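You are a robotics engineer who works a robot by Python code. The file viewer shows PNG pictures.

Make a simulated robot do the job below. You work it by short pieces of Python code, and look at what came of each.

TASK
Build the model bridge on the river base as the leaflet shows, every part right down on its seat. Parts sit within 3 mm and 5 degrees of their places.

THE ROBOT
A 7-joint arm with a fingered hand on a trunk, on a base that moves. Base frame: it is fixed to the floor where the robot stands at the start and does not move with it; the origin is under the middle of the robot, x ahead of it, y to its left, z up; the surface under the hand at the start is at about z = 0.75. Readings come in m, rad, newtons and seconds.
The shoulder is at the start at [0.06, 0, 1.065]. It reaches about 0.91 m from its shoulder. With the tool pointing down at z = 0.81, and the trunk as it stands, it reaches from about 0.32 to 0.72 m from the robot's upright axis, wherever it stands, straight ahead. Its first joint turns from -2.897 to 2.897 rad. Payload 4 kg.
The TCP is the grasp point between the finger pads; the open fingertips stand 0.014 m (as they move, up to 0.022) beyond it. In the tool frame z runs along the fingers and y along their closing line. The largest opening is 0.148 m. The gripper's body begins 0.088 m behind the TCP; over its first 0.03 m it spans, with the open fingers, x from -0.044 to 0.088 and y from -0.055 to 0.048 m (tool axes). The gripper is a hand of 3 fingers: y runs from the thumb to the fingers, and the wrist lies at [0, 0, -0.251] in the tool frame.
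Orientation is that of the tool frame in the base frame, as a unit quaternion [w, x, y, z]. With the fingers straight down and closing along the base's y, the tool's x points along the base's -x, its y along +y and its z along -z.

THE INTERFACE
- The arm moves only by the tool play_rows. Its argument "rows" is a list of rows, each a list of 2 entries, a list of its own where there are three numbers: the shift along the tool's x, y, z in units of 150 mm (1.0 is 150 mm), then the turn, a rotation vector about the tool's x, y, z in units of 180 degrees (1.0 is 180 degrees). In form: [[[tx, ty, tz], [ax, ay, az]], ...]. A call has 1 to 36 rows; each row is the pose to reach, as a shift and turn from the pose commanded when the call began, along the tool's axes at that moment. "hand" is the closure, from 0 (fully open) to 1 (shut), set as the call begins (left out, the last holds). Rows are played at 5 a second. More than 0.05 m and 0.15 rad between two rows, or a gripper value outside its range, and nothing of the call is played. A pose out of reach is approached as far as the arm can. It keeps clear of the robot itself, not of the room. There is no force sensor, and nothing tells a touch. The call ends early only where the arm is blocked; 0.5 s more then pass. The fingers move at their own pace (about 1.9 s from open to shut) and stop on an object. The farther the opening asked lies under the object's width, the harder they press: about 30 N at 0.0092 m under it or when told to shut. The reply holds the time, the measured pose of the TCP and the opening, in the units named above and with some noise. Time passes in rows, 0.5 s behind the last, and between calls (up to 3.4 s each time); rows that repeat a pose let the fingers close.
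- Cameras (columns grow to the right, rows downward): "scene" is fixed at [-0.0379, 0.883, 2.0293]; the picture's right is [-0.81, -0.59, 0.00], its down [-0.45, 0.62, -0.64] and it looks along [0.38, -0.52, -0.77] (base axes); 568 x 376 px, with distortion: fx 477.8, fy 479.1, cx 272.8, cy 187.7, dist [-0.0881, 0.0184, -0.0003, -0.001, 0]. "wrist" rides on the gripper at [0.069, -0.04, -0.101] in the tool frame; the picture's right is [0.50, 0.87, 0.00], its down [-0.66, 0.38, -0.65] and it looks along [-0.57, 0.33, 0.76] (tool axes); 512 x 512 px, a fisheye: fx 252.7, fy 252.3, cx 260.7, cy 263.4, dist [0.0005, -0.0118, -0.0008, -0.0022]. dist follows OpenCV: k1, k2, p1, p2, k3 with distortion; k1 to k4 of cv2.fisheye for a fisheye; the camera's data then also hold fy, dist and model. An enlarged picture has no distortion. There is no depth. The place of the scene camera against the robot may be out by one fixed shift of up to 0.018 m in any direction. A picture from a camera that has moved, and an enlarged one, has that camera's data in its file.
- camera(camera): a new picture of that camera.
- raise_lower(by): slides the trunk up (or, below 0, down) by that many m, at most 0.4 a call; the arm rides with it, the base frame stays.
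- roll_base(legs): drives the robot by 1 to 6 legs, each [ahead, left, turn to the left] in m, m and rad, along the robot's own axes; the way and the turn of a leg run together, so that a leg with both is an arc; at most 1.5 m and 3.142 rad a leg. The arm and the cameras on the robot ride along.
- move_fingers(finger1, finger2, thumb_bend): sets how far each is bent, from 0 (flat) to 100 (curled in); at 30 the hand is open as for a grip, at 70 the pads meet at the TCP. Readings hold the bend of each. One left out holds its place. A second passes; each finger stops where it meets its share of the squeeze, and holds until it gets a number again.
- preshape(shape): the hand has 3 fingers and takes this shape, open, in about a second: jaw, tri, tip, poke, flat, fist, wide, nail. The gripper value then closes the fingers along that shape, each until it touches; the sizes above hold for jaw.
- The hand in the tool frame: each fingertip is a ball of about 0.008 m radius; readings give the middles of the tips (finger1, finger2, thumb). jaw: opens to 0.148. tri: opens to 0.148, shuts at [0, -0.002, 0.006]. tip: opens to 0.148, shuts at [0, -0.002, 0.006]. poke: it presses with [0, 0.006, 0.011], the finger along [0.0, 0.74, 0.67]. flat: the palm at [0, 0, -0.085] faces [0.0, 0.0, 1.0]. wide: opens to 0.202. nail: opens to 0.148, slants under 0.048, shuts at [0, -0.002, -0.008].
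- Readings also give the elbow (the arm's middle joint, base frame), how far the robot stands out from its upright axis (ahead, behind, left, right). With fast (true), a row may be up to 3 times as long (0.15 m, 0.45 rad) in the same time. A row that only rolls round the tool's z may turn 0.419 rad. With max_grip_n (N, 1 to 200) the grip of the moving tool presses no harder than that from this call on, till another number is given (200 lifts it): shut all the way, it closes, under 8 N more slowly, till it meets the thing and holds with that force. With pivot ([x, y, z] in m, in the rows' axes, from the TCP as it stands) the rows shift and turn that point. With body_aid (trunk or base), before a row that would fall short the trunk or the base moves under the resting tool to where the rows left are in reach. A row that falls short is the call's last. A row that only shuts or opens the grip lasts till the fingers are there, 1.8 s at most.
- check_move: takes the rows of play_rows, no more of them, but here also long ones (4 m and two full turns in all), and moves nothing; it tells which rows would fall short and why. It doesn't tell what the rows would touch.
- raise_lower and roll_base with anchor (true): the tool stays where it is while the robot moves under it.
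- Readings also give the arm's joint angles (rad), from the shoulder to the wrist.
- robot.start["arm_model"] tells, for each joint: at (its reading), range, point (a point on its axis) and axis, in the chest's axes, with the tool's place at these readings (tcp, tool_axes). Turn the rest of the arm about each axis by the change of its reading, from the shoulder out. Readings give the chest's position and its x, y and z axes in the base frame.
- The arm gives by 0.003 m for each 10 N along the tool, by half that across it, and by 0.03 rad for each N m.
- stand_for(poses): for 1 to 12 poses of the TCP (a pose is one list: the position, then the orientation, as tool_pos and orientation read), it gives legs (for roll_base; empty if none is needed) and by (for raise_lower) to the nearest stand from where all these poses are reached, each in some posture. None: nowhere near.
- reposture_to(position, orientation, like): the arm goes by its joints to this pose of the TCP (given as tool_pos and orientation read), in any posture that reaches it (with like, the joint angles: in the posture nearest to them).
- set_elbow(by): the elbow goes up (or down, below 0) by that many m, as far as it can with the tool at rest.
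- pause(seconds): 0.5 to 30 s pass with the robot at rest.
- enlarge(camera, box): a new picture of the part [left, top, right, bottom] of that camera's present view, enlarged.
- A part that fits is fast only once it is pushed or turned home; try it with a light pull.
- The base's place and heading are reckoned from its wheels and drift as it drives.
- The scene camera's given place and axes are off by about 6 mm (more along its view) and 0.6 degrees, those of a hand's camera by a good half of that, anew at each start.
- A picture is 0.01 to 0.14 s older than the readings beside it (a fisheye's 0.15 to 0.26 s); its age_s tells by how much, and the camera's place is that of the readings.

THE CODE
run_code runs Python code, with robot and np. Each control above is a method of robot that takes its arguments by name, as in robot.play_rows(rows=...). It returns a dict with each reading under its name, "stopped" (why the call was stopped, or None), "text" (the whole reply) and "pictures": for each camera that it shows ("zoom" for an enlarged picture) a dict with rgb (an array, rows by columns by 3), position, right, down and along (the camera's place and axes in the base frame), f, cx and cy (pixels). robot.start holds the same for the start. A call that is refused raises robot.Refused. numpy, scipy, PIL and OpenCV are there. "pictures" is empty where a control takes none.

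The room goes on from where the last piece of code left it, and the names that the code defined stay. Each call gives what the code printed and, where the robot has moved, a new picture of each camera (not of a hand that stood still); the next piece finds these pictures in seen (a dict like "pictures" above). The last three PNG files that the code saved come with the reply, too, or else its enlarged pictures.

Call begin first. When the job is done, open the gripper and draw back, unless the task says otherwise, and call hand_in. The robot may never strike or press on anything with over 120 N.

Request:
begin()

```text
The code runs in /workdir/runs/start0.
clock: 0.0
tool_pos: [0.3595, -0.031, 1.0159]
orientation: [0.0, -0.001, 1.0, 0.001]
width: 0.1477
shape: jaw
bend: [30.0, 30.0, 30.0]
fingertips: [[0.0711, 0.0411, 0.0058], [-0.0706, 0.0407, 0.0061], [-0.0003, -0.0822, 0.0059]]
joint angles: [0.234, -0.093, 0.124, 2.206, 0.014, 1.026, -1.688]
elbow: [0.0646, 0.0051, 1.4028]
trunk travel left (down, up): [-0.5, 0.09]
robot x, y, heading: [-0.0024, -0.0029, -0.002]
stands out: [0.442, 0.285, 0.324, 0.261]
chest position: [-0.0007, -0.0002, 1.0644]
chest axes: [[1.0, 0.0, 0.0], [0.0, 1.0, -0.0001], [0.0, 0.0001, 1.0]]
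at 0 s; pictures: scene, wrist
```

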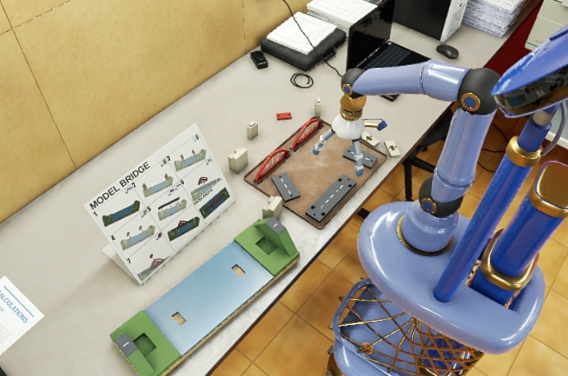

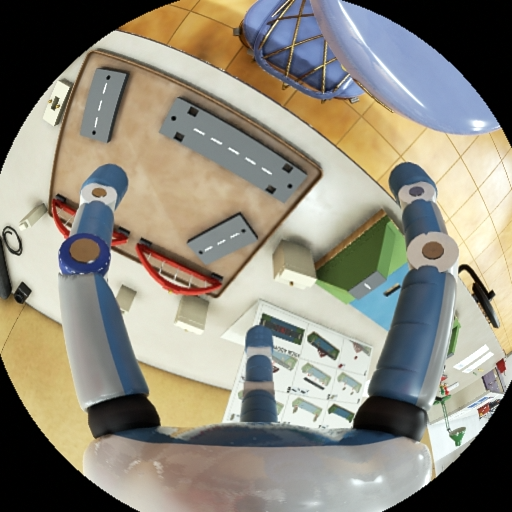

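```python
from PIL import Image
import cv2
print(robot.start.keys())
print(robot.start["arm_model"])
def save(p,name,scale=1):
    im=Image.fromarray(p['rgb'])
    if scale!=1: im=im.resize((int(im.width*scale),int(im.height*scale)),Image.LANCZOS)
    im.save(name)
r=robot.enlarge(camera="scene",box=[80,115,240,290])
p=r['pictures']['zoom']; print(p['rgb'].shape,{k:v for k,v in p.items() if k!='rgb'})
save(p,'a.png')
r=robot.enlarge(camera="scene",box=[220,85,410,235])
save(r['pictures']['zoom'],'b.png')
r=robot.enlarge(camera="scene",box=[100,190,310,376])
save(r['pictures']['zoom'],'c.png')
```

```text
dict_keys(['stopped', 'text', 'clock', 'tool_pos', 'orientation', 'width', 'shape', 'bend', 'fingertips', 'joint angles', 'elbow', 'trunk travel left (down, up)', 'robot x, y, heading', 'stands out', 'chest position', 'chest axes', 'pictures', 'arm_model'])
{'at': [0.23353, -0.09198, 0.12374, 2.20697, 0.01326, 1.0259, -1.68791], 'range': [[-2.86234, 2.86234], [-1.46608, 2.05949], [-2.56563, 2.56563], [0.03491, 2.56563], [-2.86234, 2.86234], [-2.00713, 2.00713], [-3.00197, 3.00197]], 'point': [[0.06, -0.0001, -0.1617], [0.06, -0.0001, 0.0002], [0.051, 0.0021, 0.1007], [0.066, 0.0031, 0.3387], [0.1728, -0.009, 0.3163], [0.3596, -0.0309, 0.2023], [0.3596, -0.0309, 0.1323]], 'axis': [[0.0, 0.0001, -1.0], [0.2314, 0.9729, 0.0001], [-0.0894, 0.0212, 0.9958], [0.11, 0.9939, -0.0113], [0.8494, -0.0999, -0.5183], [0.1168, 0.9932, 0.0001], [0.0, 0.0, -1.0]], 'slides': [False, False, False, False, False, False, False], 'tcp': [0.3596, -0.0309, -0.0484], 'tool_axes': [[-1.0, 0.0, 0.0], [0.0, 1.0, 0.0], [0.0, 0.0, -1.0]]}
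(377, 568, 3) {'position': array([-0.0379,  0.883 ,  2.0293]), 'right': array([-0.8088, -0.588 ,  0.    ]), 'down': array([-0.4511,  0.6205, -0.6415]), 'along': array([ 0.3772, -0.5189, -0.7671]), 'f': 1013.8, 'cx': 526.7, 'cy': 156.0, 'age_s': 0.08}
at 0 s; pictures: a.png, b.png, c.png
```

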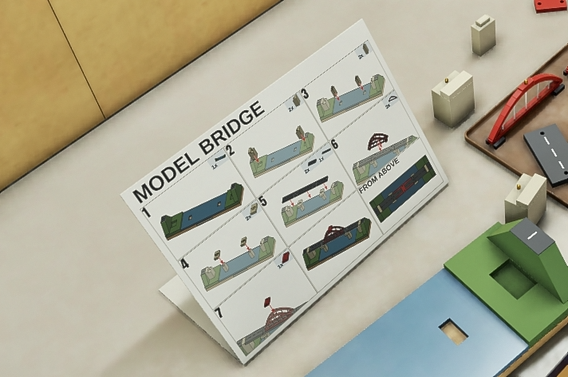

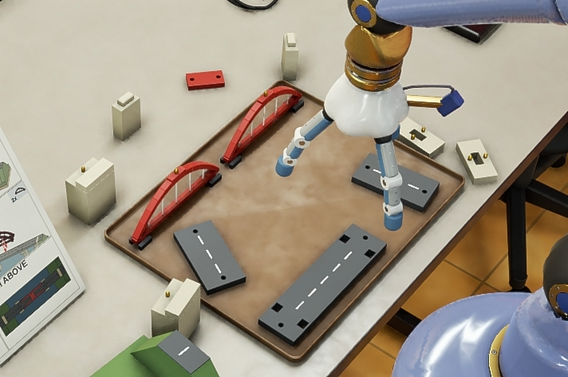

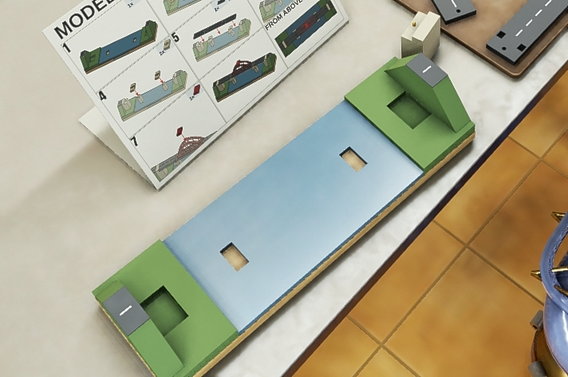

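```python
def zoom(cam,box,name=None,scale=1):
    r=robot.enlarge(camera=cam,box=[int(b) for b in box])
    p=r['pictures']['zoom']
    if name: save(p,name,scale)
    return p
zoom("scene",[85,160,180,225],'a.png',2)
zoom("scene",[145,135,240,200],'b.png',2)
zoom("scene",[105,215,200,285],'c.png',2)
```

```text
at 0 s; pictures: a.png, b.png, c.png
```

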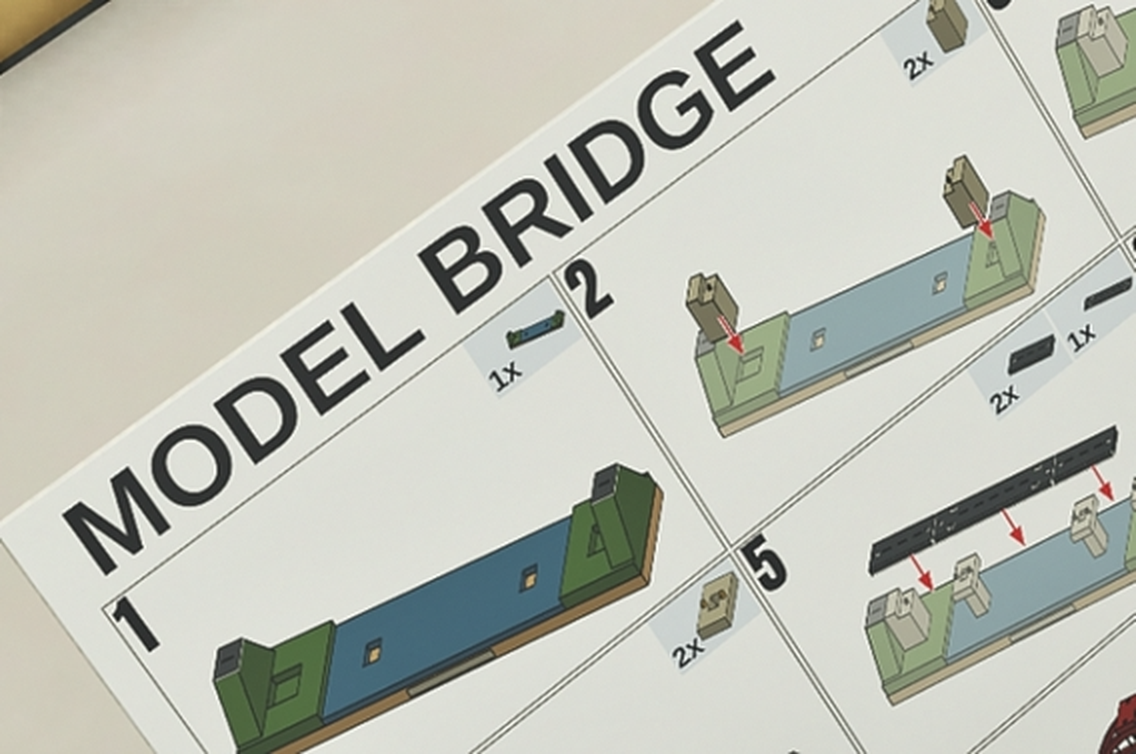

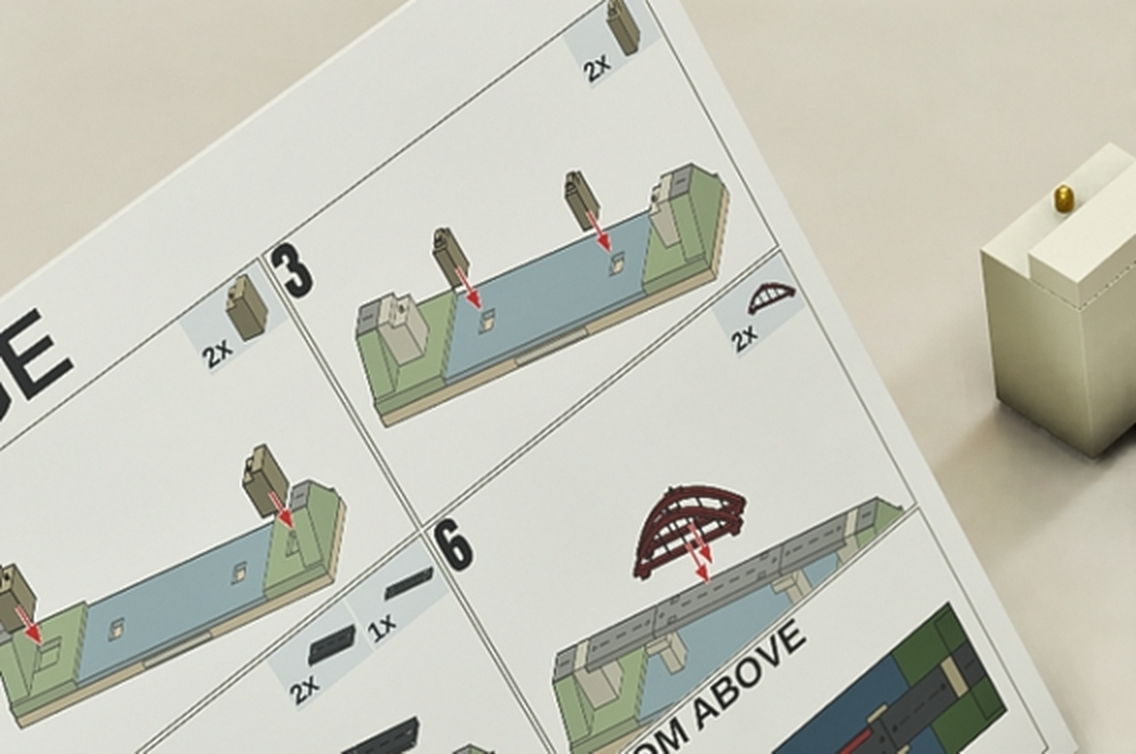

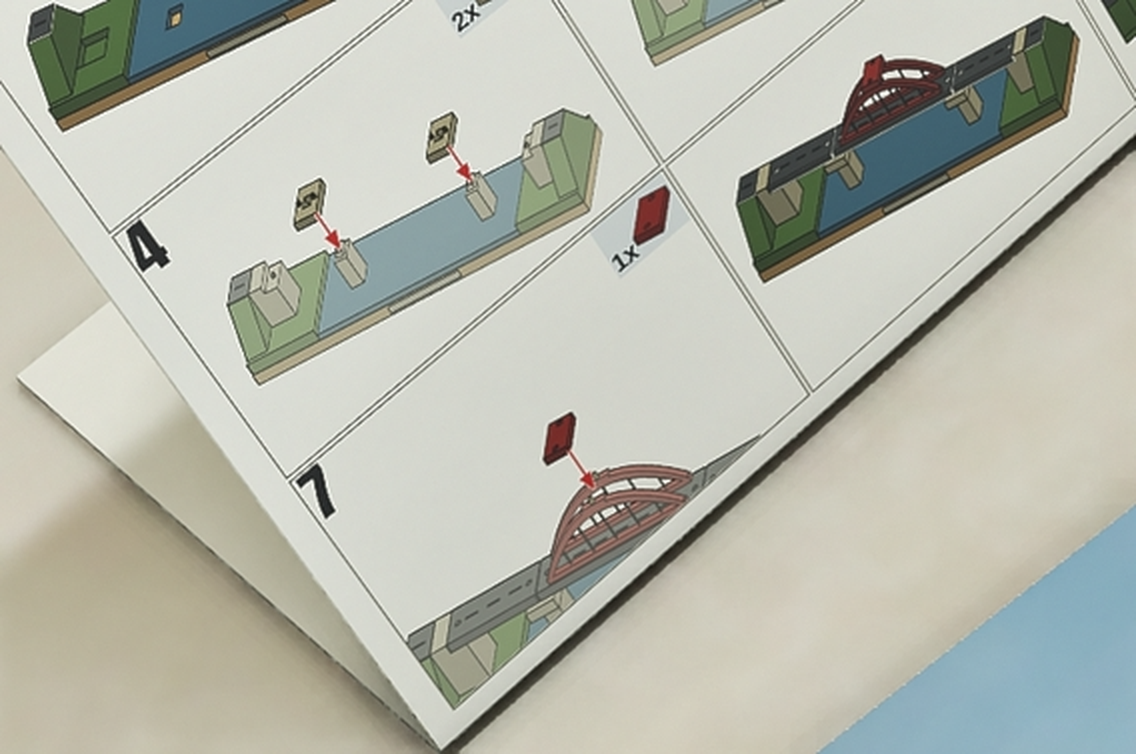

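```python
zoom("scene",[160,180,240,245],'a.png',2)
zoom("scene",[225,105,320,200],'b.png',2)
zoom("scene",[310,90,405,170],'c.png',2)
```

```text
at 0 s; pictures: a.png, b.png, c.png
```

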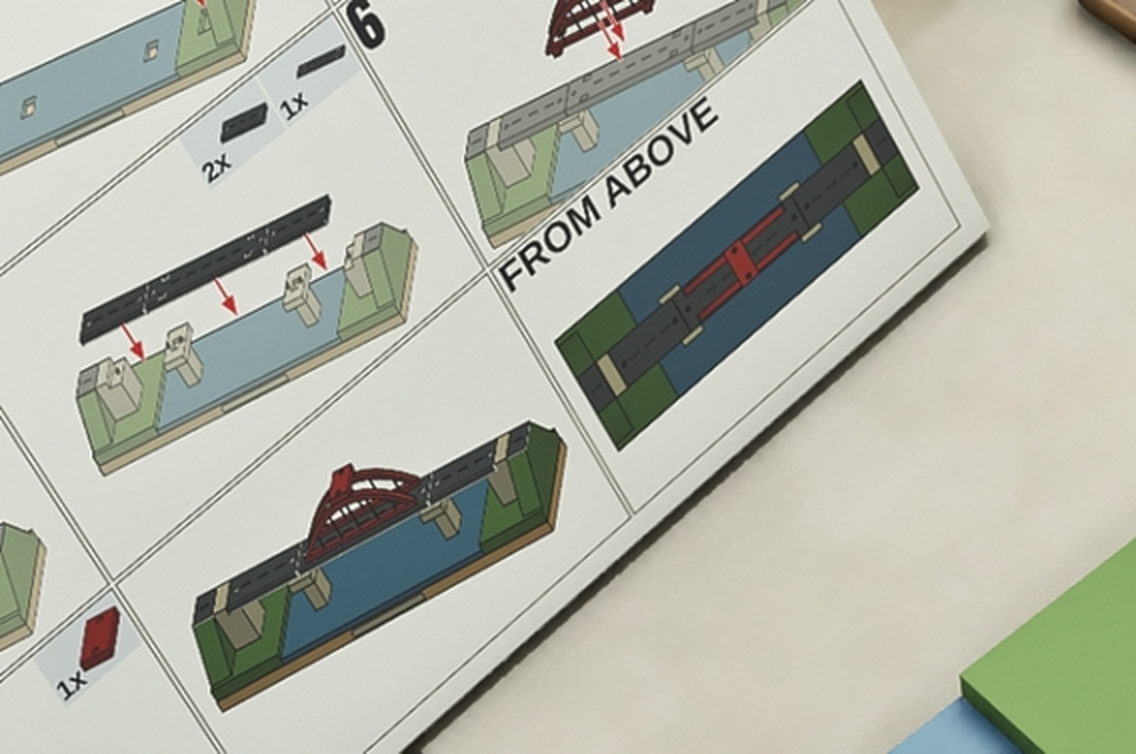

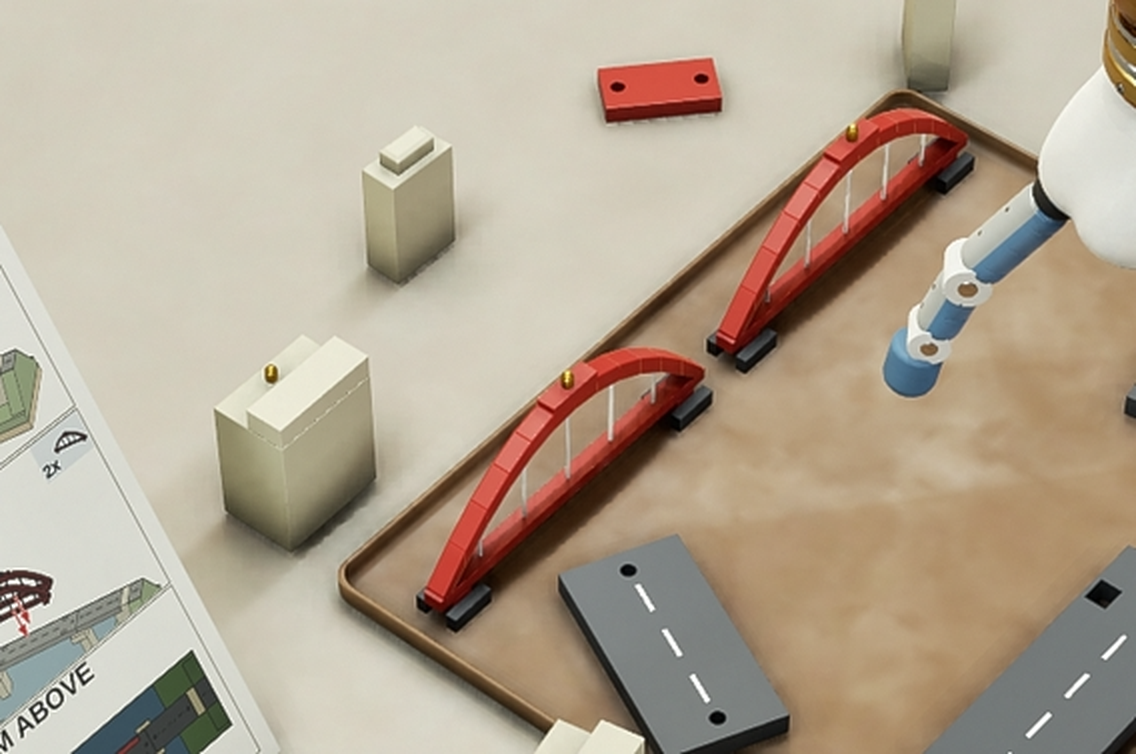

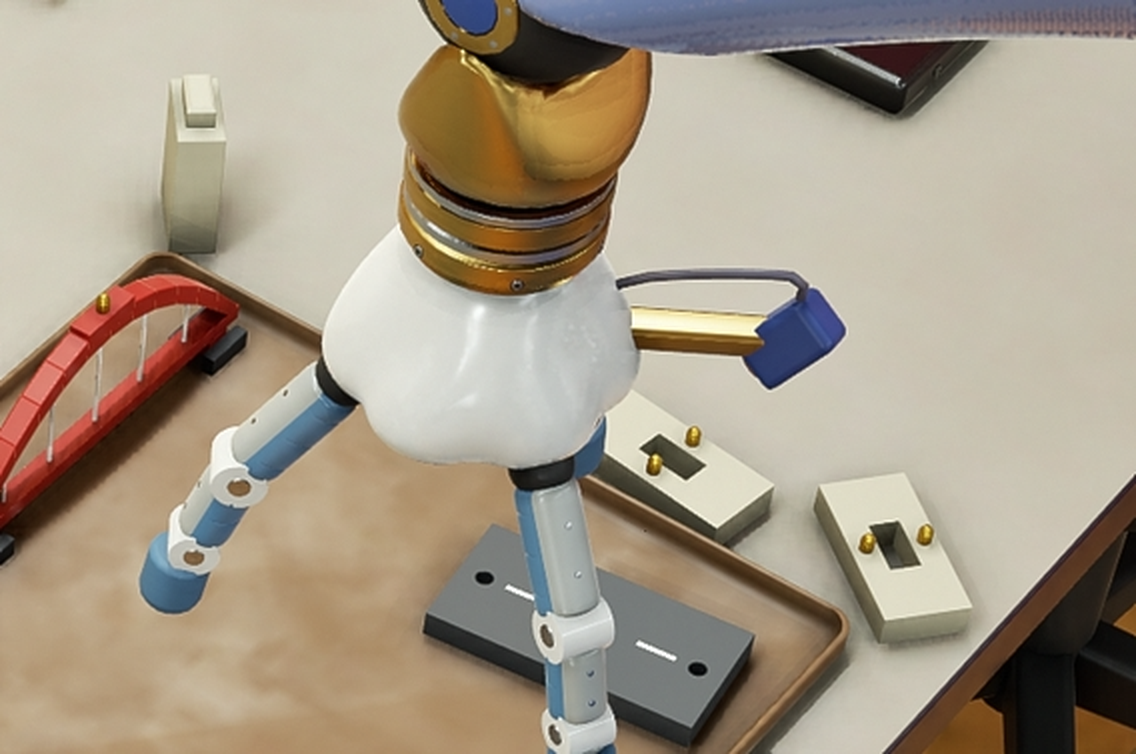

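```python
from scipy.spatial.transform import Rotation as Rot
np.set_printoptions(precision=4,suppress=True,linewidth=150)
S0=robot.start['pictures']
for k,p in S0.items(): print(k,{a:b for a,b in p.items() if a!='rgb'})
def camR(p): return np.array([p['right'],p['down'],p['along']],float).T
def Kof(p): return np.array([[p['f'],0,p['cx']],[0,p.get('fy',p['f']),p['cy']],[0,0,1.]])
def ray_c(p,uv):
    uv=np.array(uv,float).reshape(-1,2)
    K=Kof(p)
    if 'dist' in p and p['dist'] is not None:
        d=np.array(p['dist'],float)
        if len(d)==4:
            xy=np.stack([(uv[:,0]-K[0,2])/K[0,0],(uv[:,1]-K[1,2])/K[1,1]],1)
            td=np.linalg.norm(xy,axis=1); th=td.copy()
            for _ in range(20):
                f=th*(1+d[0]*th**2+d[1]*th**4+d[2]*th**6+d[3]*th**8)-td
                th-=f/(1+3*d[0]*th**2+5*d[1]*th**4+7*d[2]*th**6+9*d[3]*th**8)
            s=np.sin(th)/np.maximum(td,1e-9)
            return np.c_[xy*s[:,None],np.cos(th)]
        xy=cv2.undistortPoints(uv.reshape(-1,1,2),K,d).reshape(-1,2)
    else:
        xy=np.stack([(uv[:,0]-K[0,2])/K[0,0],(uv[:,1]-K[1,2])/K[1,1]],1)
    v=np.c_[xy,np.ones(len(xy))]
    return v/np.linalg.norm(v,axis=1)[:,None]
def rays(p,uv): return ray_c(p,uv)@camR(p).T
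def onz(p,uv,z):
    d=rays(p,uv); o=np.array(p['position'],float)
    t=(np.asarray(z)-o[2])/d[:,2]
    return o+d*t[:,None]
def proj_c(p,Xc):
    K=Kof(p)
    if 'dist' in p and p['dist'] is not None:
        d=np.array(p['dist'],float)
        if len(d)==4:
            r=np.linalg.norm(Xc[:,:2],axis=1); th=np.arctan2(r,Xc[:,2])
            td=th*(1+d[0]*th**2+d[1]*th**4+d[2]*th**6+d[3]*th**8)
            xy=Xc[:,:2]*(td/np.maximum(r,1e-12))[:,None]
            return xy*[K[0,0],K[1,1]]+[K[0,2],K[1,2]]
        return cv2.projectPoints(Xc.reshape(-1,1,3),np.zeros(3),np.zeros(3),K,d)[0].reshape(-1,2)
    return Xc[:,:2]/Xc[:,2:3]*[K[0,0],K[1,1]]+[K[0,2],K[1,2]]
def proj(p,X):
    X=np.array(X,float).reshape(-1,3)
    return proj_c(p,(X-np.array(p['position'],float))@camR(p))
sc=S0['scene']
pts={'base near-left':(158,376),'base far-left':(110,336),'base far-right':(260,220),'base near-right':(299,258),
'sockL':(178,319),'sockR':(238,271),'abutsockL':(144,344),'abutsockR':(266,245),
'abut1':(271,216),'abut2':(238,167),'pier1':(252,136),'pier2':(318,114),'brace':(284,117),'cap1':(370,141),'cap2':(393,149),
'deckS1':(285,187),'deckS2':(361,158),'deckL':(331,198),'arch1':(273,170),'arch2':(308,138),'leafletL':(140,284),'leafletR':(235,200),'edge1':(215,362),'edge2':(440,118)}
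for k,v in pts.items(): print(k,onz(sc,v,0.755)[0])
p=zoom('wrist',[150,80,330,260],'a.png',2); print({a:b for a,b in p.items() if a!='rgb'},p['rgb'].shape)
```

```text
scene {'position': array([-0.0379,  0.883 ,  2.0293]), 'right': array([-0.8088, -0.588 ,  0.    ]), 'down': array([-0.4511,  0.6205, -0.6415]), 'along': array([ 0.3772, -0.5189, -0.7671]), 'f': 477.8, 'cx': 272.8, 'cy': 187.7, 'fy': 479.1, 'dist': array([-0.0881,  0.0184, -0.0003, -0.001 ,  0.    ]), 'model': 'radial', 'age_s': 0.08}
wrist {'position': array([ 0.2906, -0.0708,  1.1163]), 'right': array([-0.5009,  0.8655,  0.0001]), 'down': array([0.6552, 0.3791, 0.6535]), 'along': array([ 0.5656,  0.3274, -0.7569]), 'f': 252.7, 'cx': 260.7, 'cy': 263.4, 'fy': 252.3, 'dist': array([ 0.0005, -0.0118, -0.0008, -0.0022]), 'model': 'fisheye', 'age_s': 0.207}
base near-left [0.4528 0.7254 0.755 ]
base far-left [0.6397 0.726  0.755 ]
base far-right [0.5415 0.1576 0.755 ]
base near-right [0.3561 0.2026 0.755 ]
sockL [0.521  0.5736 0.755 ]
sockR [0.4805 0.3499 0.755 ]
abutsockL [0.5461 0.6847 0.755 ]
abutsockR [0.4675 0.2243 0.755 ]
abut1 [0.5218 0.1231 0.755 ]
abut2 [0.7474 0.0163 0.755 ]
pier1 [ 0.8043 -0.1402  0.755 ]
pier2 [ 0.6678 -0.3957  0.755 ]
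brace [ 0.7675 -0.3007  0.755 ]
cap1 [ 0.4253 -0.3834  0.755 ]
cap2 [ 0.3346 -0.3972  0.755 ]
deckS1 [ 0.5562 -0.0065  0.755 ]
deckS2 [ 0.4096 -0.2849  0.755 ]
deckL [ 0.4007 -0.059   0.755 ]
arch1 [ 0.6367 -0.0462  0.755 ]
arch2 [ 0.625  -0.2572  0.755 ]
leafletL [0.69   0.5593 0.755 ]
leafletR [0.6608 0.1407 0.755 ]
edge1 [0.3556 0.6059 0.755 ]
edge2 [ 0.2591 -0.6687  0.755 ]
{'position': array([ 0.2906, -0.0708,  1.1163]), 'right': array([-0.5009,  0.8655,  0.0001]), 'down': array([0.6552, 0.3791, 0.6535]), 'along': array([ 0.5656,  0.3274, -0.7569]), 'f': 527.7, 'cx': 320.1, 'cy': 519.0, 'age_s': 0.207} (512, 512, 3)
at 0 s; pictures: a.png
```

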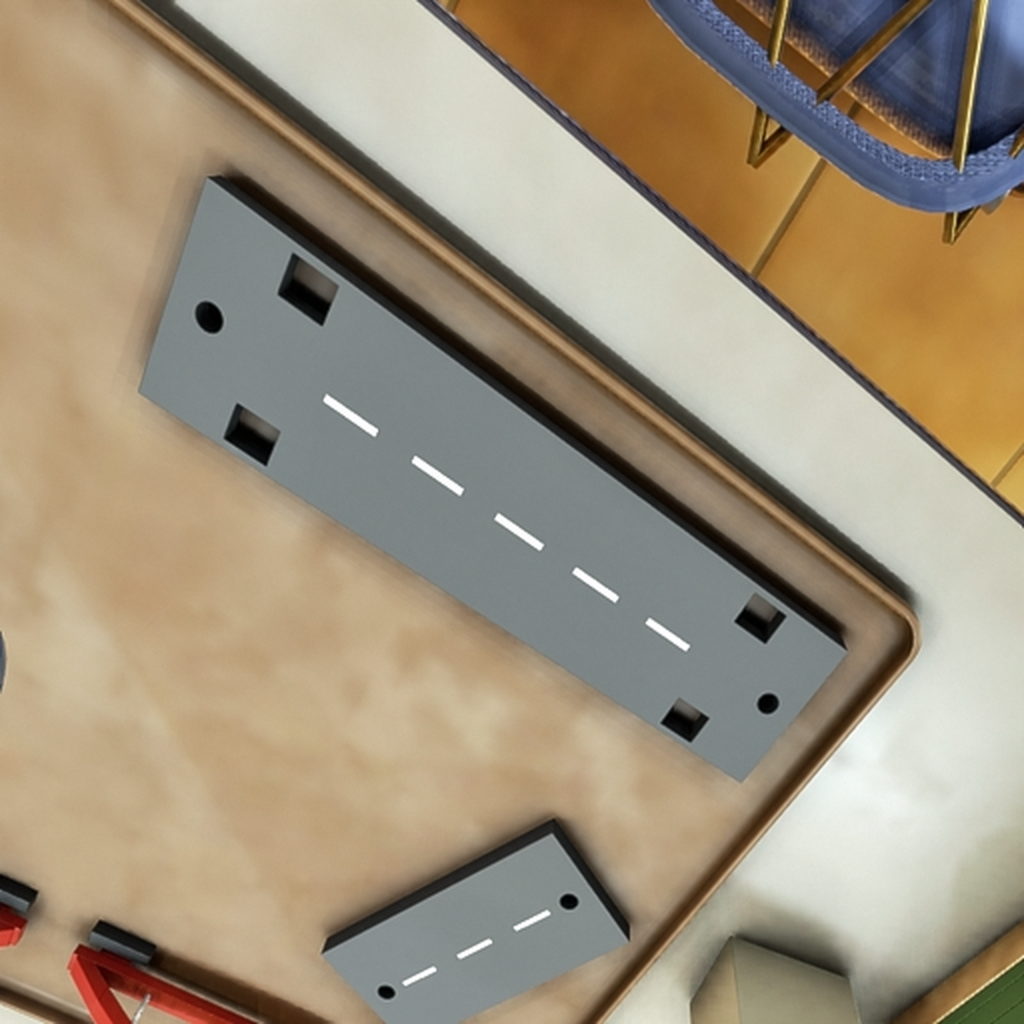

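```python
zoom("scene",[290,150,568,376],'a.png',2)
for z in (0.8,0.85,0.9):
    print(z,onz(sc,[(358,245),(365,222),(390,203),(370,275),(420,315),(490,352),(543,290)],z))
for z in (0.1,0.2,0.3,0.4):
    print(z,onz(sc,[(333,325),(345,300),(362,281),(335,365)],z))
FT={}
for b in (30,35,40,45,50,55,60,65,70):
    r=robot.move_fingers(finger1=b,finger2=b,thumb_bend=b)
    FT[b]=r['fingertips']; print(b,r['bend'],r['width'],np.array(r['fingertips']).round(4).tolist(),r['tool_pos'],r['orientation'])
zoom('wrist',[160,160,360,360],'b.png',2)
```

```text
0.8 [[ 0.2214  0.0825  0.8   ]
 [ 0.2463 -0.0062  0.8   ]
 [ 0.2166 -0.1221  0.8   ]
 [ 0.1408  0.1529  0.8   ]
 [-0.0349  0.1829  0.8   ]
 [-0.2374  0.1715  0.8   ]
 [-0.3027 -0.0989  0.8   ]]
0.85 [[ 0.2109  0.1151  0.85  ]
 [ 0.2347  0.03    0.85  ]
 [ 0.2062 -0.0813  0.85  ]
 [ 0.1335  0.1826  0.85  ]
 [-0.0351  0.2113  0.85  ]
 [-0.2293  0.2004  0.85  ]
 [-0.2919 -0.0589  0.85  ]]
0.9 [[ 0.2003  0.1476  0.9   ]
 [ 0.2232  0.0661  0.9   ]
 [ 0.1959 -0.0404  0.9   ]
 [ 0.1263  0.2123  0.9   ]
 [-0.0352  0.2398  0.9   ]
 [-0.2212  0.2294  0.9   ]
 [-0.2811 -0.019   0.9   ]]
0.1 [[ 0.2534  0.044   0.1   ]
 [ 0.2719 -0.0872  0.1   ]
 [ 0.2573 -0.2142  0.1   ]
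 [ 0.1554  0.1868  0.1   ]]
0.2 [[ 0.2383  0.0875  0.2   ]
 [ 0.2558 -0.0369  0.2   ]
 [ 0.242  -0.1573  0.2   ]
 [ 0.1453  0.2229  0.2   ]]
0.3 [[ 0.2232  0.131   0.3   ]
 [ 0.2398  0.0134  0.3   ]
 [ 0.2267 -0.1004  0.3   ]
 [ 0.1353  0.259   0.3   ]]
0.4 [[ 0.2081  0.1745  0.4   ]
 [ 0.2237  0.0637  0.4   ]
 [ 0.2114 -0.0436  0.4   ]
 [ 0.1253  0.295   0.4   ]]
30 [30.0, 30.0, 30.0] 0.1267 [[0.0711, 0.0411, 0.0058], [-0.0706, 0.0407, 0.0061], [-0.0003, -0.0822, 0.0059]] [0.3595, -0.031, 1.0159] [0.0, -0.001, 1.0, 0.001]
35 [35.0, 35.0, 35.0] 0.1115 [[0.0628, 0.0356, 0.006], [-0.0628, 0.0357, 0.0068], [-0.0001, -0.0731, 0.0061]] [0.3595, -0.031, 1.0159] [0.0, -0.001, 1.0, 0.001]
40 [40.0, 40.0, 39.0] 0.0954 [[0.0549, 0.0318, 0.006], [-0.0552, 0.0324, 0.0057], [0.0002, -0.0637, 0.0064]] [0.3595, -0.031, 1.0159] [0.0, -0.001, 1.0, 0.001]
45 [45.0, 45.0, 44.0] 0.0795 [[0.0468, 0.0269, 0.0063], [-0.0469, 0.027, 0.0061], [-0.0002, -0.0555, 0.0063]] [0.3595, -0.031, 1.0159] [0.0, -0.001, 1.0, 0.001]
50 [50.0, 50.0, 50.0] 0.0627 [[0.0393, 0.0226, 0.0057], [-0.0391, 0.0215, 0.0061], [0.0004, -0.0452, 0.0072]] [0.3595, -0.031, 1.0159] [0.0, -0.001, 1.0, 0.001]
55 [55.0, 55.0, 55.0] 0.0476 [[0.0321, 0.0181, 0.0061], [-0.0305, 0.0178, 0.0061], [0.0006, -0.0357, 0.0065]] [0.3595, -0.031, 1.0159] [0.0, -0.001, 1.0, 0.001]
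60 [60.0, 60.0, 60.0] 0.0305 [[0.0226, 0.0125, 0.006], [-0.0233, 0.0135, 0.0055], [0.0006, -0.0257, 0.0059]] [0.3595, -0.031, 1.0159] [0.0, -0.001, 1.0, 0.001]
65 [65.0, 65.0, 65.0] 0.015 [[0.0148, 0.0093, 0.0065], [-0.0145, 0.0091, 0.006], [-0.0002, -0.0169, 0.0061]] [0.3595, -0.031, 1.0159] [0.0, -0.001, 1.0, 0.001]
70 [69.0, 69.0, 70.0] 0.0003 [[0.0077, 0.0044, 0.0062], [-0.0081, 0.0041, 0.0064], [-0.0001, -0.0089, 0.006]] [0.3595, -0.031, 1.0159] [0.0, -0.001, 1.0, 0.001]
at 8 s; pictures: scene, wrist, a.png, b.png
```

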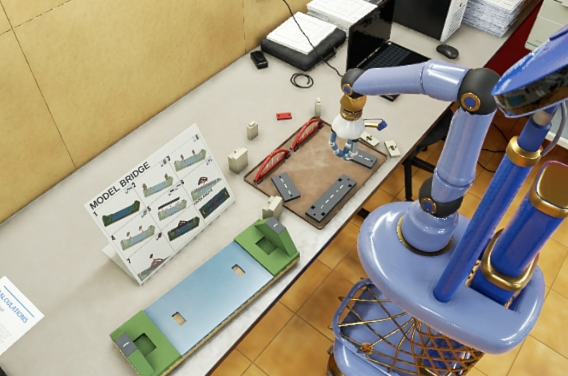

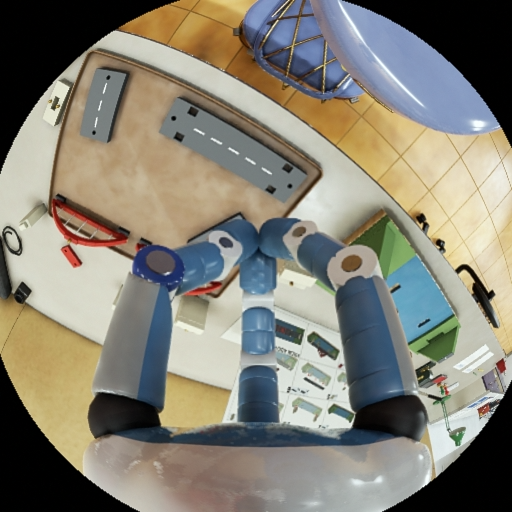

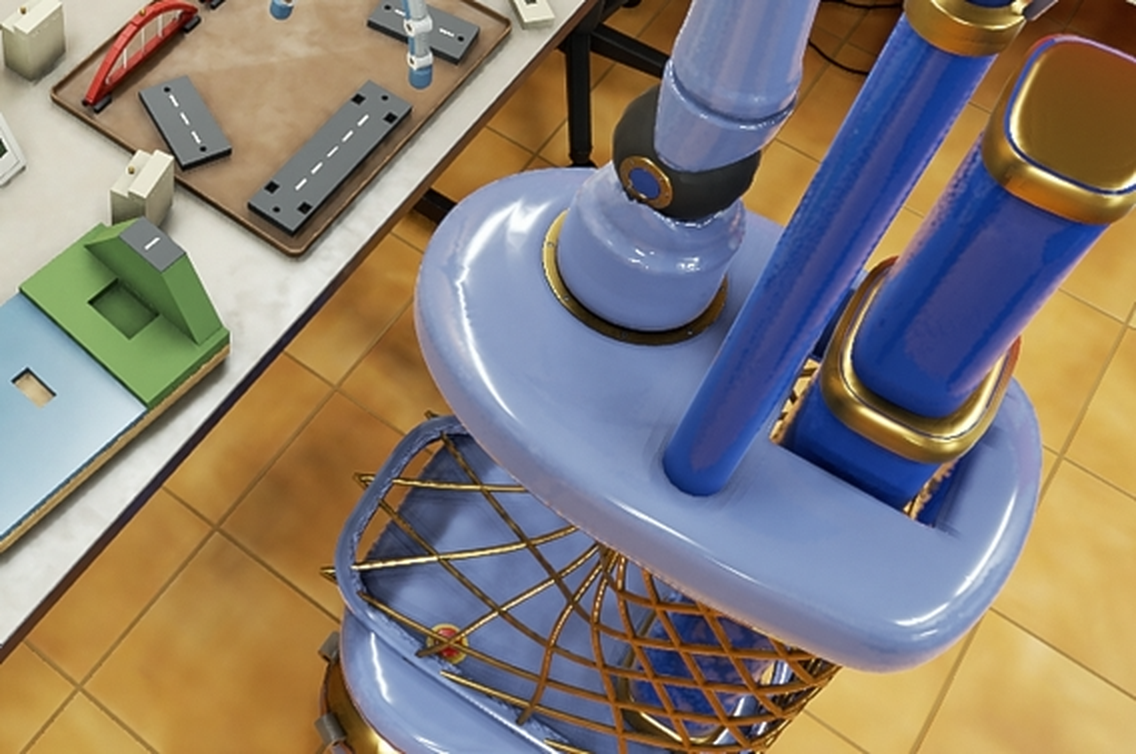

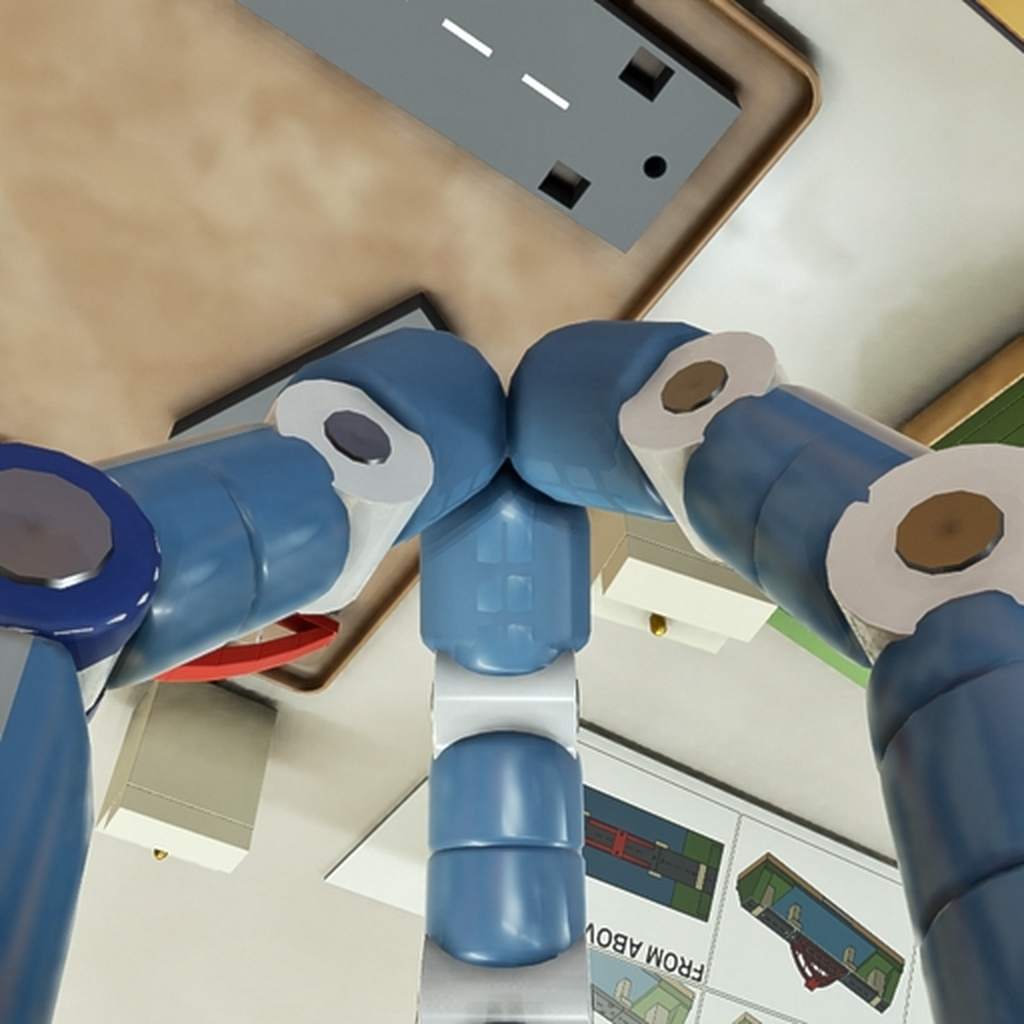

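```python
import time, pickle
R0=np.diag([-1.,1,-1])
def Rz(a): return Rot.from_euler('z',a,degrees=True).as_matrix()
def Ryaw(a): return Rz(a)@R0
def q2R(q): return Rot.from_quat([q[1],q[2],q[3],q[0]]).as_matrix()
def R2q(R):
    q=Rot.from_matrix(R).as_quat(); return [float(q[3]),float(q[0]),float(q[1]),float(q[2])]
LAST={}
def upd(r):
    LAST.update({k:v for k,v in r.items() if k not in('pictures','text')}); 
    if r.get('stopped'): print('STOPPED',r['stopped'])
    return r
r=upd(robot.move_fingers(finger1=30,finger2=30,thumb_bend=30))
r=robot.camera(camera='wrist'); print(r.keys()); print(r['text'])
pw=r['pictures']['wrist']
Rt=q2R(LAST['orientation']); print(Rt.T@camR(pw), Rt.T@(pw['position']-np.array(LAST['tool_pos'])))
print(R0.T@camR(pw))
for i in range(4):
    r=upd(robot.pause(seconds=0.5)); pw=robot.camera(camera='wrist')['pictures']['wrist']; print(r['tool_pos'],r['orientation'],r['joint angles'],pw['position'],pw['right'],pw['along'])
p=zoom('wrist',[70,50,330,290],'a.png',2)
g=p['rgb'].min(2)
n,lab,st,cen=cv2.connectedComponentsWithStats((g>225).astype(np.uint8))
for i in range(1,n):
    if 8<st[i,4]<200: print(st[i],cen[i],onz(p,cen[i],0.765)[0])
```

```text
dict_keys(['stopped', 'text', 'taken', 'pictures'])
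taken
[[ 0.4992 -0.6559 -0.5663]
 [ 0.8665  0.379   0.3248]
 [ 0.0016 -0.6527  0.7576]] [ 0.069  -0.0395 -0.1004]
[[ 0.5009 -0.6551 -0.5656]
 [ 0.8655  0.379   0.3274]
 [-0.0001 -0.6535  0.7569]]
[0.3595, -0.031, 1.0159] [0.0, -0.001, 1.0, 0.001] [0.234, -0.093, 0.124, 2.206, 0.014, 1.026, -1.688] [ 0.2906 -0.0708  1.1163] [-0.5009  0.8655  0.0001] [ 0.5656  0.3274 -0.7569]
[0.3595, -0.031, 1.0159] [0.0, -0.001, 1.0, 0.001] [0.234, -0.093, 0.124, 2.206, 0.014, 1.026, -1.688] [ 0.2906 -0.0708  1.1163] [-0.5009  0.8655  0.0001] [ 0.5656  0.3274 -0.7569]
[0.3595, -0.031, 1.0159] [0.0, -0.001, 1.0, 0.001] [0.234, -0.093, 0.124, 2.206, 0.014, 1.026, -1.688] [ 0.2906 -0.0708  1.1163] [-0.5009  0.8655  0.0001] [ 0.5656  0.3274 -0.7569]
[0.3595, -0.031, 1.0159] [0.0, -0.001, 1.0, 0.001] [0.234, -0.093, 0.124, 2.206, 0.014, 1.026, -1.688] [ 0.2906 -0.0708  1.1163] [-0.5009  0.8655  0.0001] [ 0.5656  0.3274 -0.7569]
[470  22   9  10  15] [474.2     26.3333] [ 0.1458 -0.1152  0.765 ]
[456  87   8  18  19] [459.6842  95.2632] [ 0.1776 -0.1078  0.765 ]
[448 106   8  18  18] [451.5 114.5] [ 0.1899 -0.1089  0.765 ]
[168 190   6  27  28] [172.4643 202.6429] [ 0.3991 -0.3565  0.765 ]
[249 219   2  16  29] [249.4828 226.7241] [ 0.3772 -0.2798  0.765 ]
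[146 222  13  10  13] [152.     226.4615] [ 0.4364 -0.3825  0.765 ]
[171 245   1  14  14] [171.  251.5] [ 0.4541 -0.3678  0.765 ]
[251 247   2  15  24] [251.4167 254.75  ] [ 0.4057 -0.278   0.765 ]
[252 272   3  14  21] [252.7143 277.9048] [ 0.4326 -0.2766  0.765 ]
[373 311  10   7  14] [377.5    313.7857] [ 0.3878 -0.1129  0.765 ]
[390 323  10   6  12] [394.5 325.5] [ 0.3898 -0.0843  0.765 ]
[406 334   9   6  12] [410.3333 336.5   ] [ 0.3919 -0.0557  0.765 ]
[421 344   8   6  12] [424.75   346.4167] [ 0.3938 -0.0281  0.765 ]
[435 354   8   5  10] [438.7 356. ] [0.3958 0.0003 0.765 ]
[250 363   7  13  43] [252.6047 369.7674] [ 0.5849 -0.2774  0.765 ]
[135 388  15   5  47] [142.4043 390.2128] [ 0.7394 -0.4622  0.765 ]
[223 408   9   7  10] [226.6 410.7] [ 0.715  -0.3249  0.765 ]
[218 418   3  10  10] [218.4 422.5] [ 0.7614 -0.3429  0.765 ]
[ 25 433  19  19  37] [ 33.7568 442.2432] [ 1.0535 -0.7294  0.765 ]
[220 438   5   6   9] [222.1111 441.    ] [ 0.8241 -0.3409  0.765 ]
[452 439  27  14  38] [466.7368 444.1579] [0.5422 0.1668 0.765 ]
[452 445  11   4  12] [457.25   446.5833] [0.5604 0.1517 0.765 ]
[ 44 453  11  10  20] [ 49.  457.5] [ 1.1149 -0.7287  0.765 ]
[434 473  37  15  39] [451.4103 479.5128] [0.6775 0.2118 0.765 ]
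[428 477   6   7  11] [431.0909 480.8182] [0.7119 0.1647 0.765 ]
[362 483  24  11 100] [373.56 487.98] [0.8287 0.0334 0.765 ]
[401 489  20  14 140] [411.6429 495.2357] [0.8068 0.149  0.765 ]
[475 489  28  20  31] [488.8387 497.6129] [0.6969 0.3658 0.765 ]
[444 494  25  16 128] [454.8125 501.6484] [0.7704 0.2861 0.765 ]
[471 496  12  16  26] [476.6154 503.6538] [0.7448 0.3547 0.765 ]
[469 503  10   9  30] [473.0667 508.6667] [0.7762 0.3642 0.765 ]
at 12 s; pictures: scene, wrist, a.png
```

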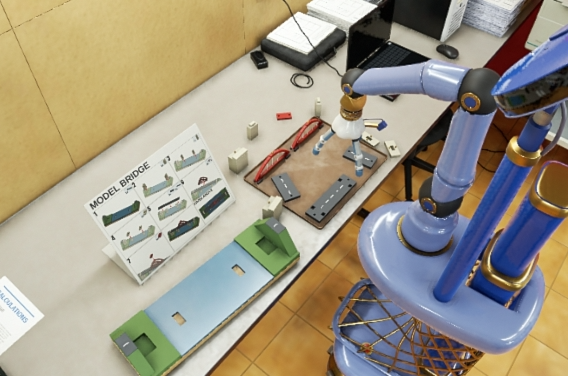

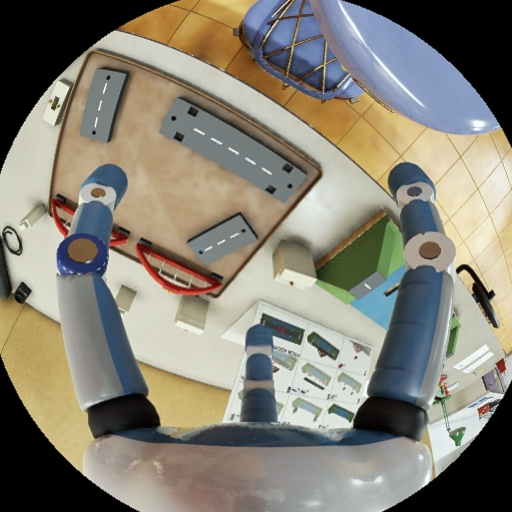

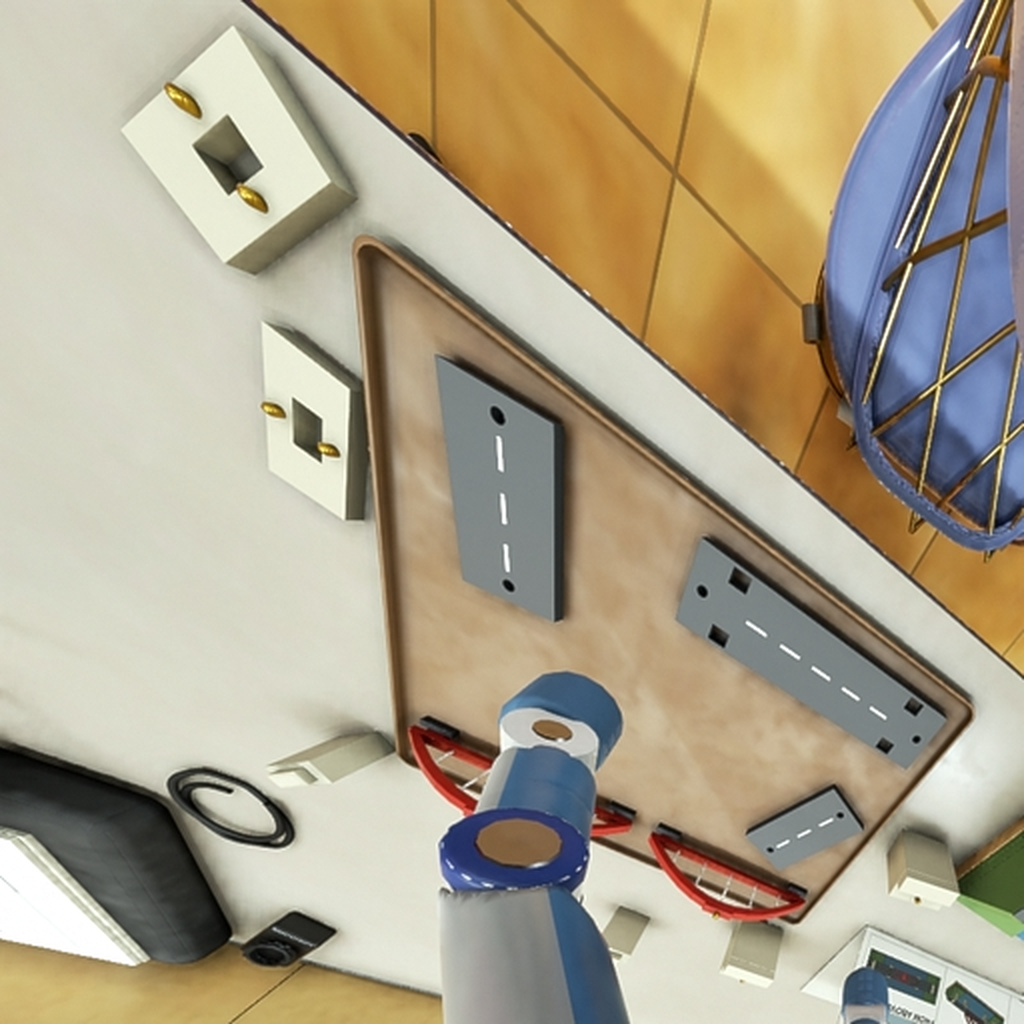

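```python
from scipy.optimize import least_squares
from scipy.spatial.transform import Slerp
# nominal camera in tool frame (as reported at start, tool exactly R0)
CN_R=R0.T@camR(S0['wrist']); U,_,Vt=np.linalg.svd(CN_R); CN_R=U@Vt
CN_t=R0.T@(np.array(S0['wrist']['position'])-np.array([0.3596,-0.0309,1.016]))
def ortho(M):
    U,_,Vt=np.linalg.svd(M); return U@Vt
def tool_from(p):
    Rc=ortho(camR(p)); Rt=Rc@CN_R.T
    return np.array(p['position'],float)-Rt@CN_t,Rt
def cur():
    p=robot.camera(camera='wrist')['pictures']['wrist']
    return tool_from(p)
def yaw_of(R):
    M=R@R0.T; return np.degrees(np.arctan2(M[1,0],M[0,0]))
def tilt_of(R): return np.degrees(np.arccos(np.clip(-R[2,2],-1,1)))
def mkrows(p0,Ra,way,step,astep):
    rows=[]; pp,RR=p0,Ra
    for (p1,R1) in way:
        p1=np.array(p1,float)
        rv=Rot.from_matrix(RR.T@R1).as_rotvec()
        n=max(1,int(np.ceil(np.linalg.norm(p1-pp)/step)),int(np.ceil(np.linalg.norm(rv)/astep)))
        for i in range(1,n+1):
            s=i/n
            p=pp+(p1-pp)*s; R=RR@Rot.from_rotvec(rv*s).as_matrix()
            rows.append([(Ra.T@(p-p0)/0.15).tolist(),(Rot.from_matrix(Ra.T@R).as_rotvec()/np.pi).tolist()])
        pp,RR=p1,R1
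    return rows
CMD={}
def sync():
    CMD['p'],CMD['R']=cur()
def go(p,R=None,step=0.03,astep=0.12,hold=1,**kw):
    """move the commanded pose to p,R (absolute; commanded pose is tracked in CMD)"""
    if R is None: R=CMD['R']
    if np.isscalar(R): R=Ryaw(R)
    p=np.array(p,float)
    rv=Rot.from_matrix(CMD['R'].T@R).as_rotvec()
    n=max(1,int(np.ceil(np.linalg.norm(p-CMD['p'])/step)),int(np.ceil(np.linalg.norm(rv)/astep)))
    k=int(np.ceil(max(n/32,np.linalg.norm(rv)/2.8,1)))
    pa,Ra=CMD['p'].copy(),CMD['R'].copy()
    for j in range(1,k+1):
        pj=pa+(p-pa)*j/k; Rj=Ra@Rot.from_rotvec(rv*j/k).as_matrix()
        rows=mkrows(CMD['p'],CMD['R'],[(pj,Rj)],step,astep)
        rows+= [rows[-1]]*(hold if j==k else 0)
        r=upd(robot.play_rows(rows=rows[:36],**kw))
        if r['stopped']:
            print(r['text']); sync(); return r
        CMD['p'],CMD['R']=pj,Rj
    return r
def chk(p,R):
    if np.isscalar(R): R=Ryaw(R)
    rows=mkrows(CMD['p'],CMD['R'],[(p,R)],0.2,0.6)
    return robot.check_move(rows=rows)['text']
def st():
    p,R=cur()
    print('tool',p,'yaw %.2f tilt %.2f'%(yaw_of(R),tilt_of(R)),'err mm',((p-CMD['p'])*1000).round(2),'rot',np.degrees(Rot.from_matrix(R@CMD['R'].T).as_rotvec()).round(2),'read',LAST['tool_pos'],'q',LAST['joint angles'],'w',LAST['width'],LAST['bend'])
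sync(); CMD['R']=R0.copy()
def zoomat(X,half,cam='wrist',full=None):
    if full is None: full=robot.camera(camera=cam)['pictures'][cam]
    uv=proj(full,X)[0]; H,W=full['rgb'].shape[:2]
    box=[uv[0]-half,uv[1]-half,uv[0]+half,uv[1]+half]
    if box[0]<0 or box[1]<0 or box[2]>W or box[3]>H: return None
    try: return zoom(cam,np.round(box))
    except robot.Refused as e: print(e); return None
dashL=np.array([[0.3878,-0.1129,0.765],[0.3898,-0.0843,0.765],[0.3919,-0.0557,0.765],[0.3938,-0.0281,0.765],[0.3958,0.0003,0.765]])
dashS2=np.array([[0.3772,-0.2798,.765],[0.4057,-0.278,.765],[0.4326,-0.2766,.765]])
dashS1=onz(zoom('wrist',[150,80,330,260]),np.array([(420,976),(474,949),(532,921)])/2,0.765)
print(dashS1)
VIEWS=[]
def calview():
    full=robot.camera(camera='wrist')['pictures']['wrist']
    v={'full':full,'read':dict(LAST),'z':[]}
    for X in (dashL[2],dashS1[1],dashS2[1]):
        v['z'].append(zoomat(X,60,full=full))
    VIEWS.append(v); return v
calview()
for p,y in [((0.42,-0.10,0.95),0),((0.44,-0.12,0.92),-45),((0.46,-0.12,0.93),-90),((0.46,-0.14,0.95),-135),((0.44,-0.10,0.93),-180)]:
    r=go(p,y); st(); calview()
print(r['pictures'].keys())
```

```text
[[ 0.5696 -0.0158  0.765 ]
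 [ 0.5455 -0.002   0.765 ]
 [ 0.5212  0.0125  0.765 ]]
tool [ 0.4188 -0.0982  0.9475] yaw -0.06 tilt 0.07 err mm [-1.18  1.75 -2.46] rot [ 0.07  0.01 -0.06] read [0.418, -0.0991, 0.9473] q [0.312, 0.213, 0.049, 2.087, -0.012, 0.845, -1.827] w 0.1266 [30.0, 30.0, 30.0]
tool [ 0.4406 -0.1191  0.9193] yaw -45.00 tilt 0.23 err mm [ 0.6   0.87 -0.7 ] rot [-0.03  0.23  0.  ] read [0.44, -0.1196, 0.92] q [0.23, 0.33, -0.084, 2.019, 0.035, 0.798, -1.121] w 0.1266 [30.0, 30.0, 30.0]
tool [ 0.4606 -0.121   0.9314] yaw -89.86 tilt 0.27 err mm [ 0.59 -0.98  1.37] rot [-0.04  0.27  0.14] read [0.4609, -0.1196, 0.9311] q [0.101, 0.365, -0.227, 1.936, 0.105, 0.857, -0.384] w 0.1266 [30.0, 30.0, 30.0]
tool [ 0.4608 -0.1403  0.9504] yaw -135.05 tilt 0.03 err mm [ 0.78 -0.33  0.43] rot [-0.02 -0.01 -0.05] read [0.4617, -0.1396, 0.9502] q [0.014, 0.36, -0.387, 1.892, 0.169, 0.92, 0.302] w 0.1266 [30.0, 30.0, 30.0]
tool [ 0.439  -0.0997  0.9306] yaw 179.64 tilt 0.16 err mm [-1.05  0.34  0.64] rot [-0.11 -0.11 -0.36] read [0.4397, -0.1003, 0.9295] q [-0.195, 0.33, -0.525, 2.037, 0.22, 0.827, 1.119] w 0.1266 [30.0, 30.0, 30.0]
dict_keys([])
at 20 s; pictures: scene, wrist, 064_zoom.png, 068_zoom.png, 069_zoom.png
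```

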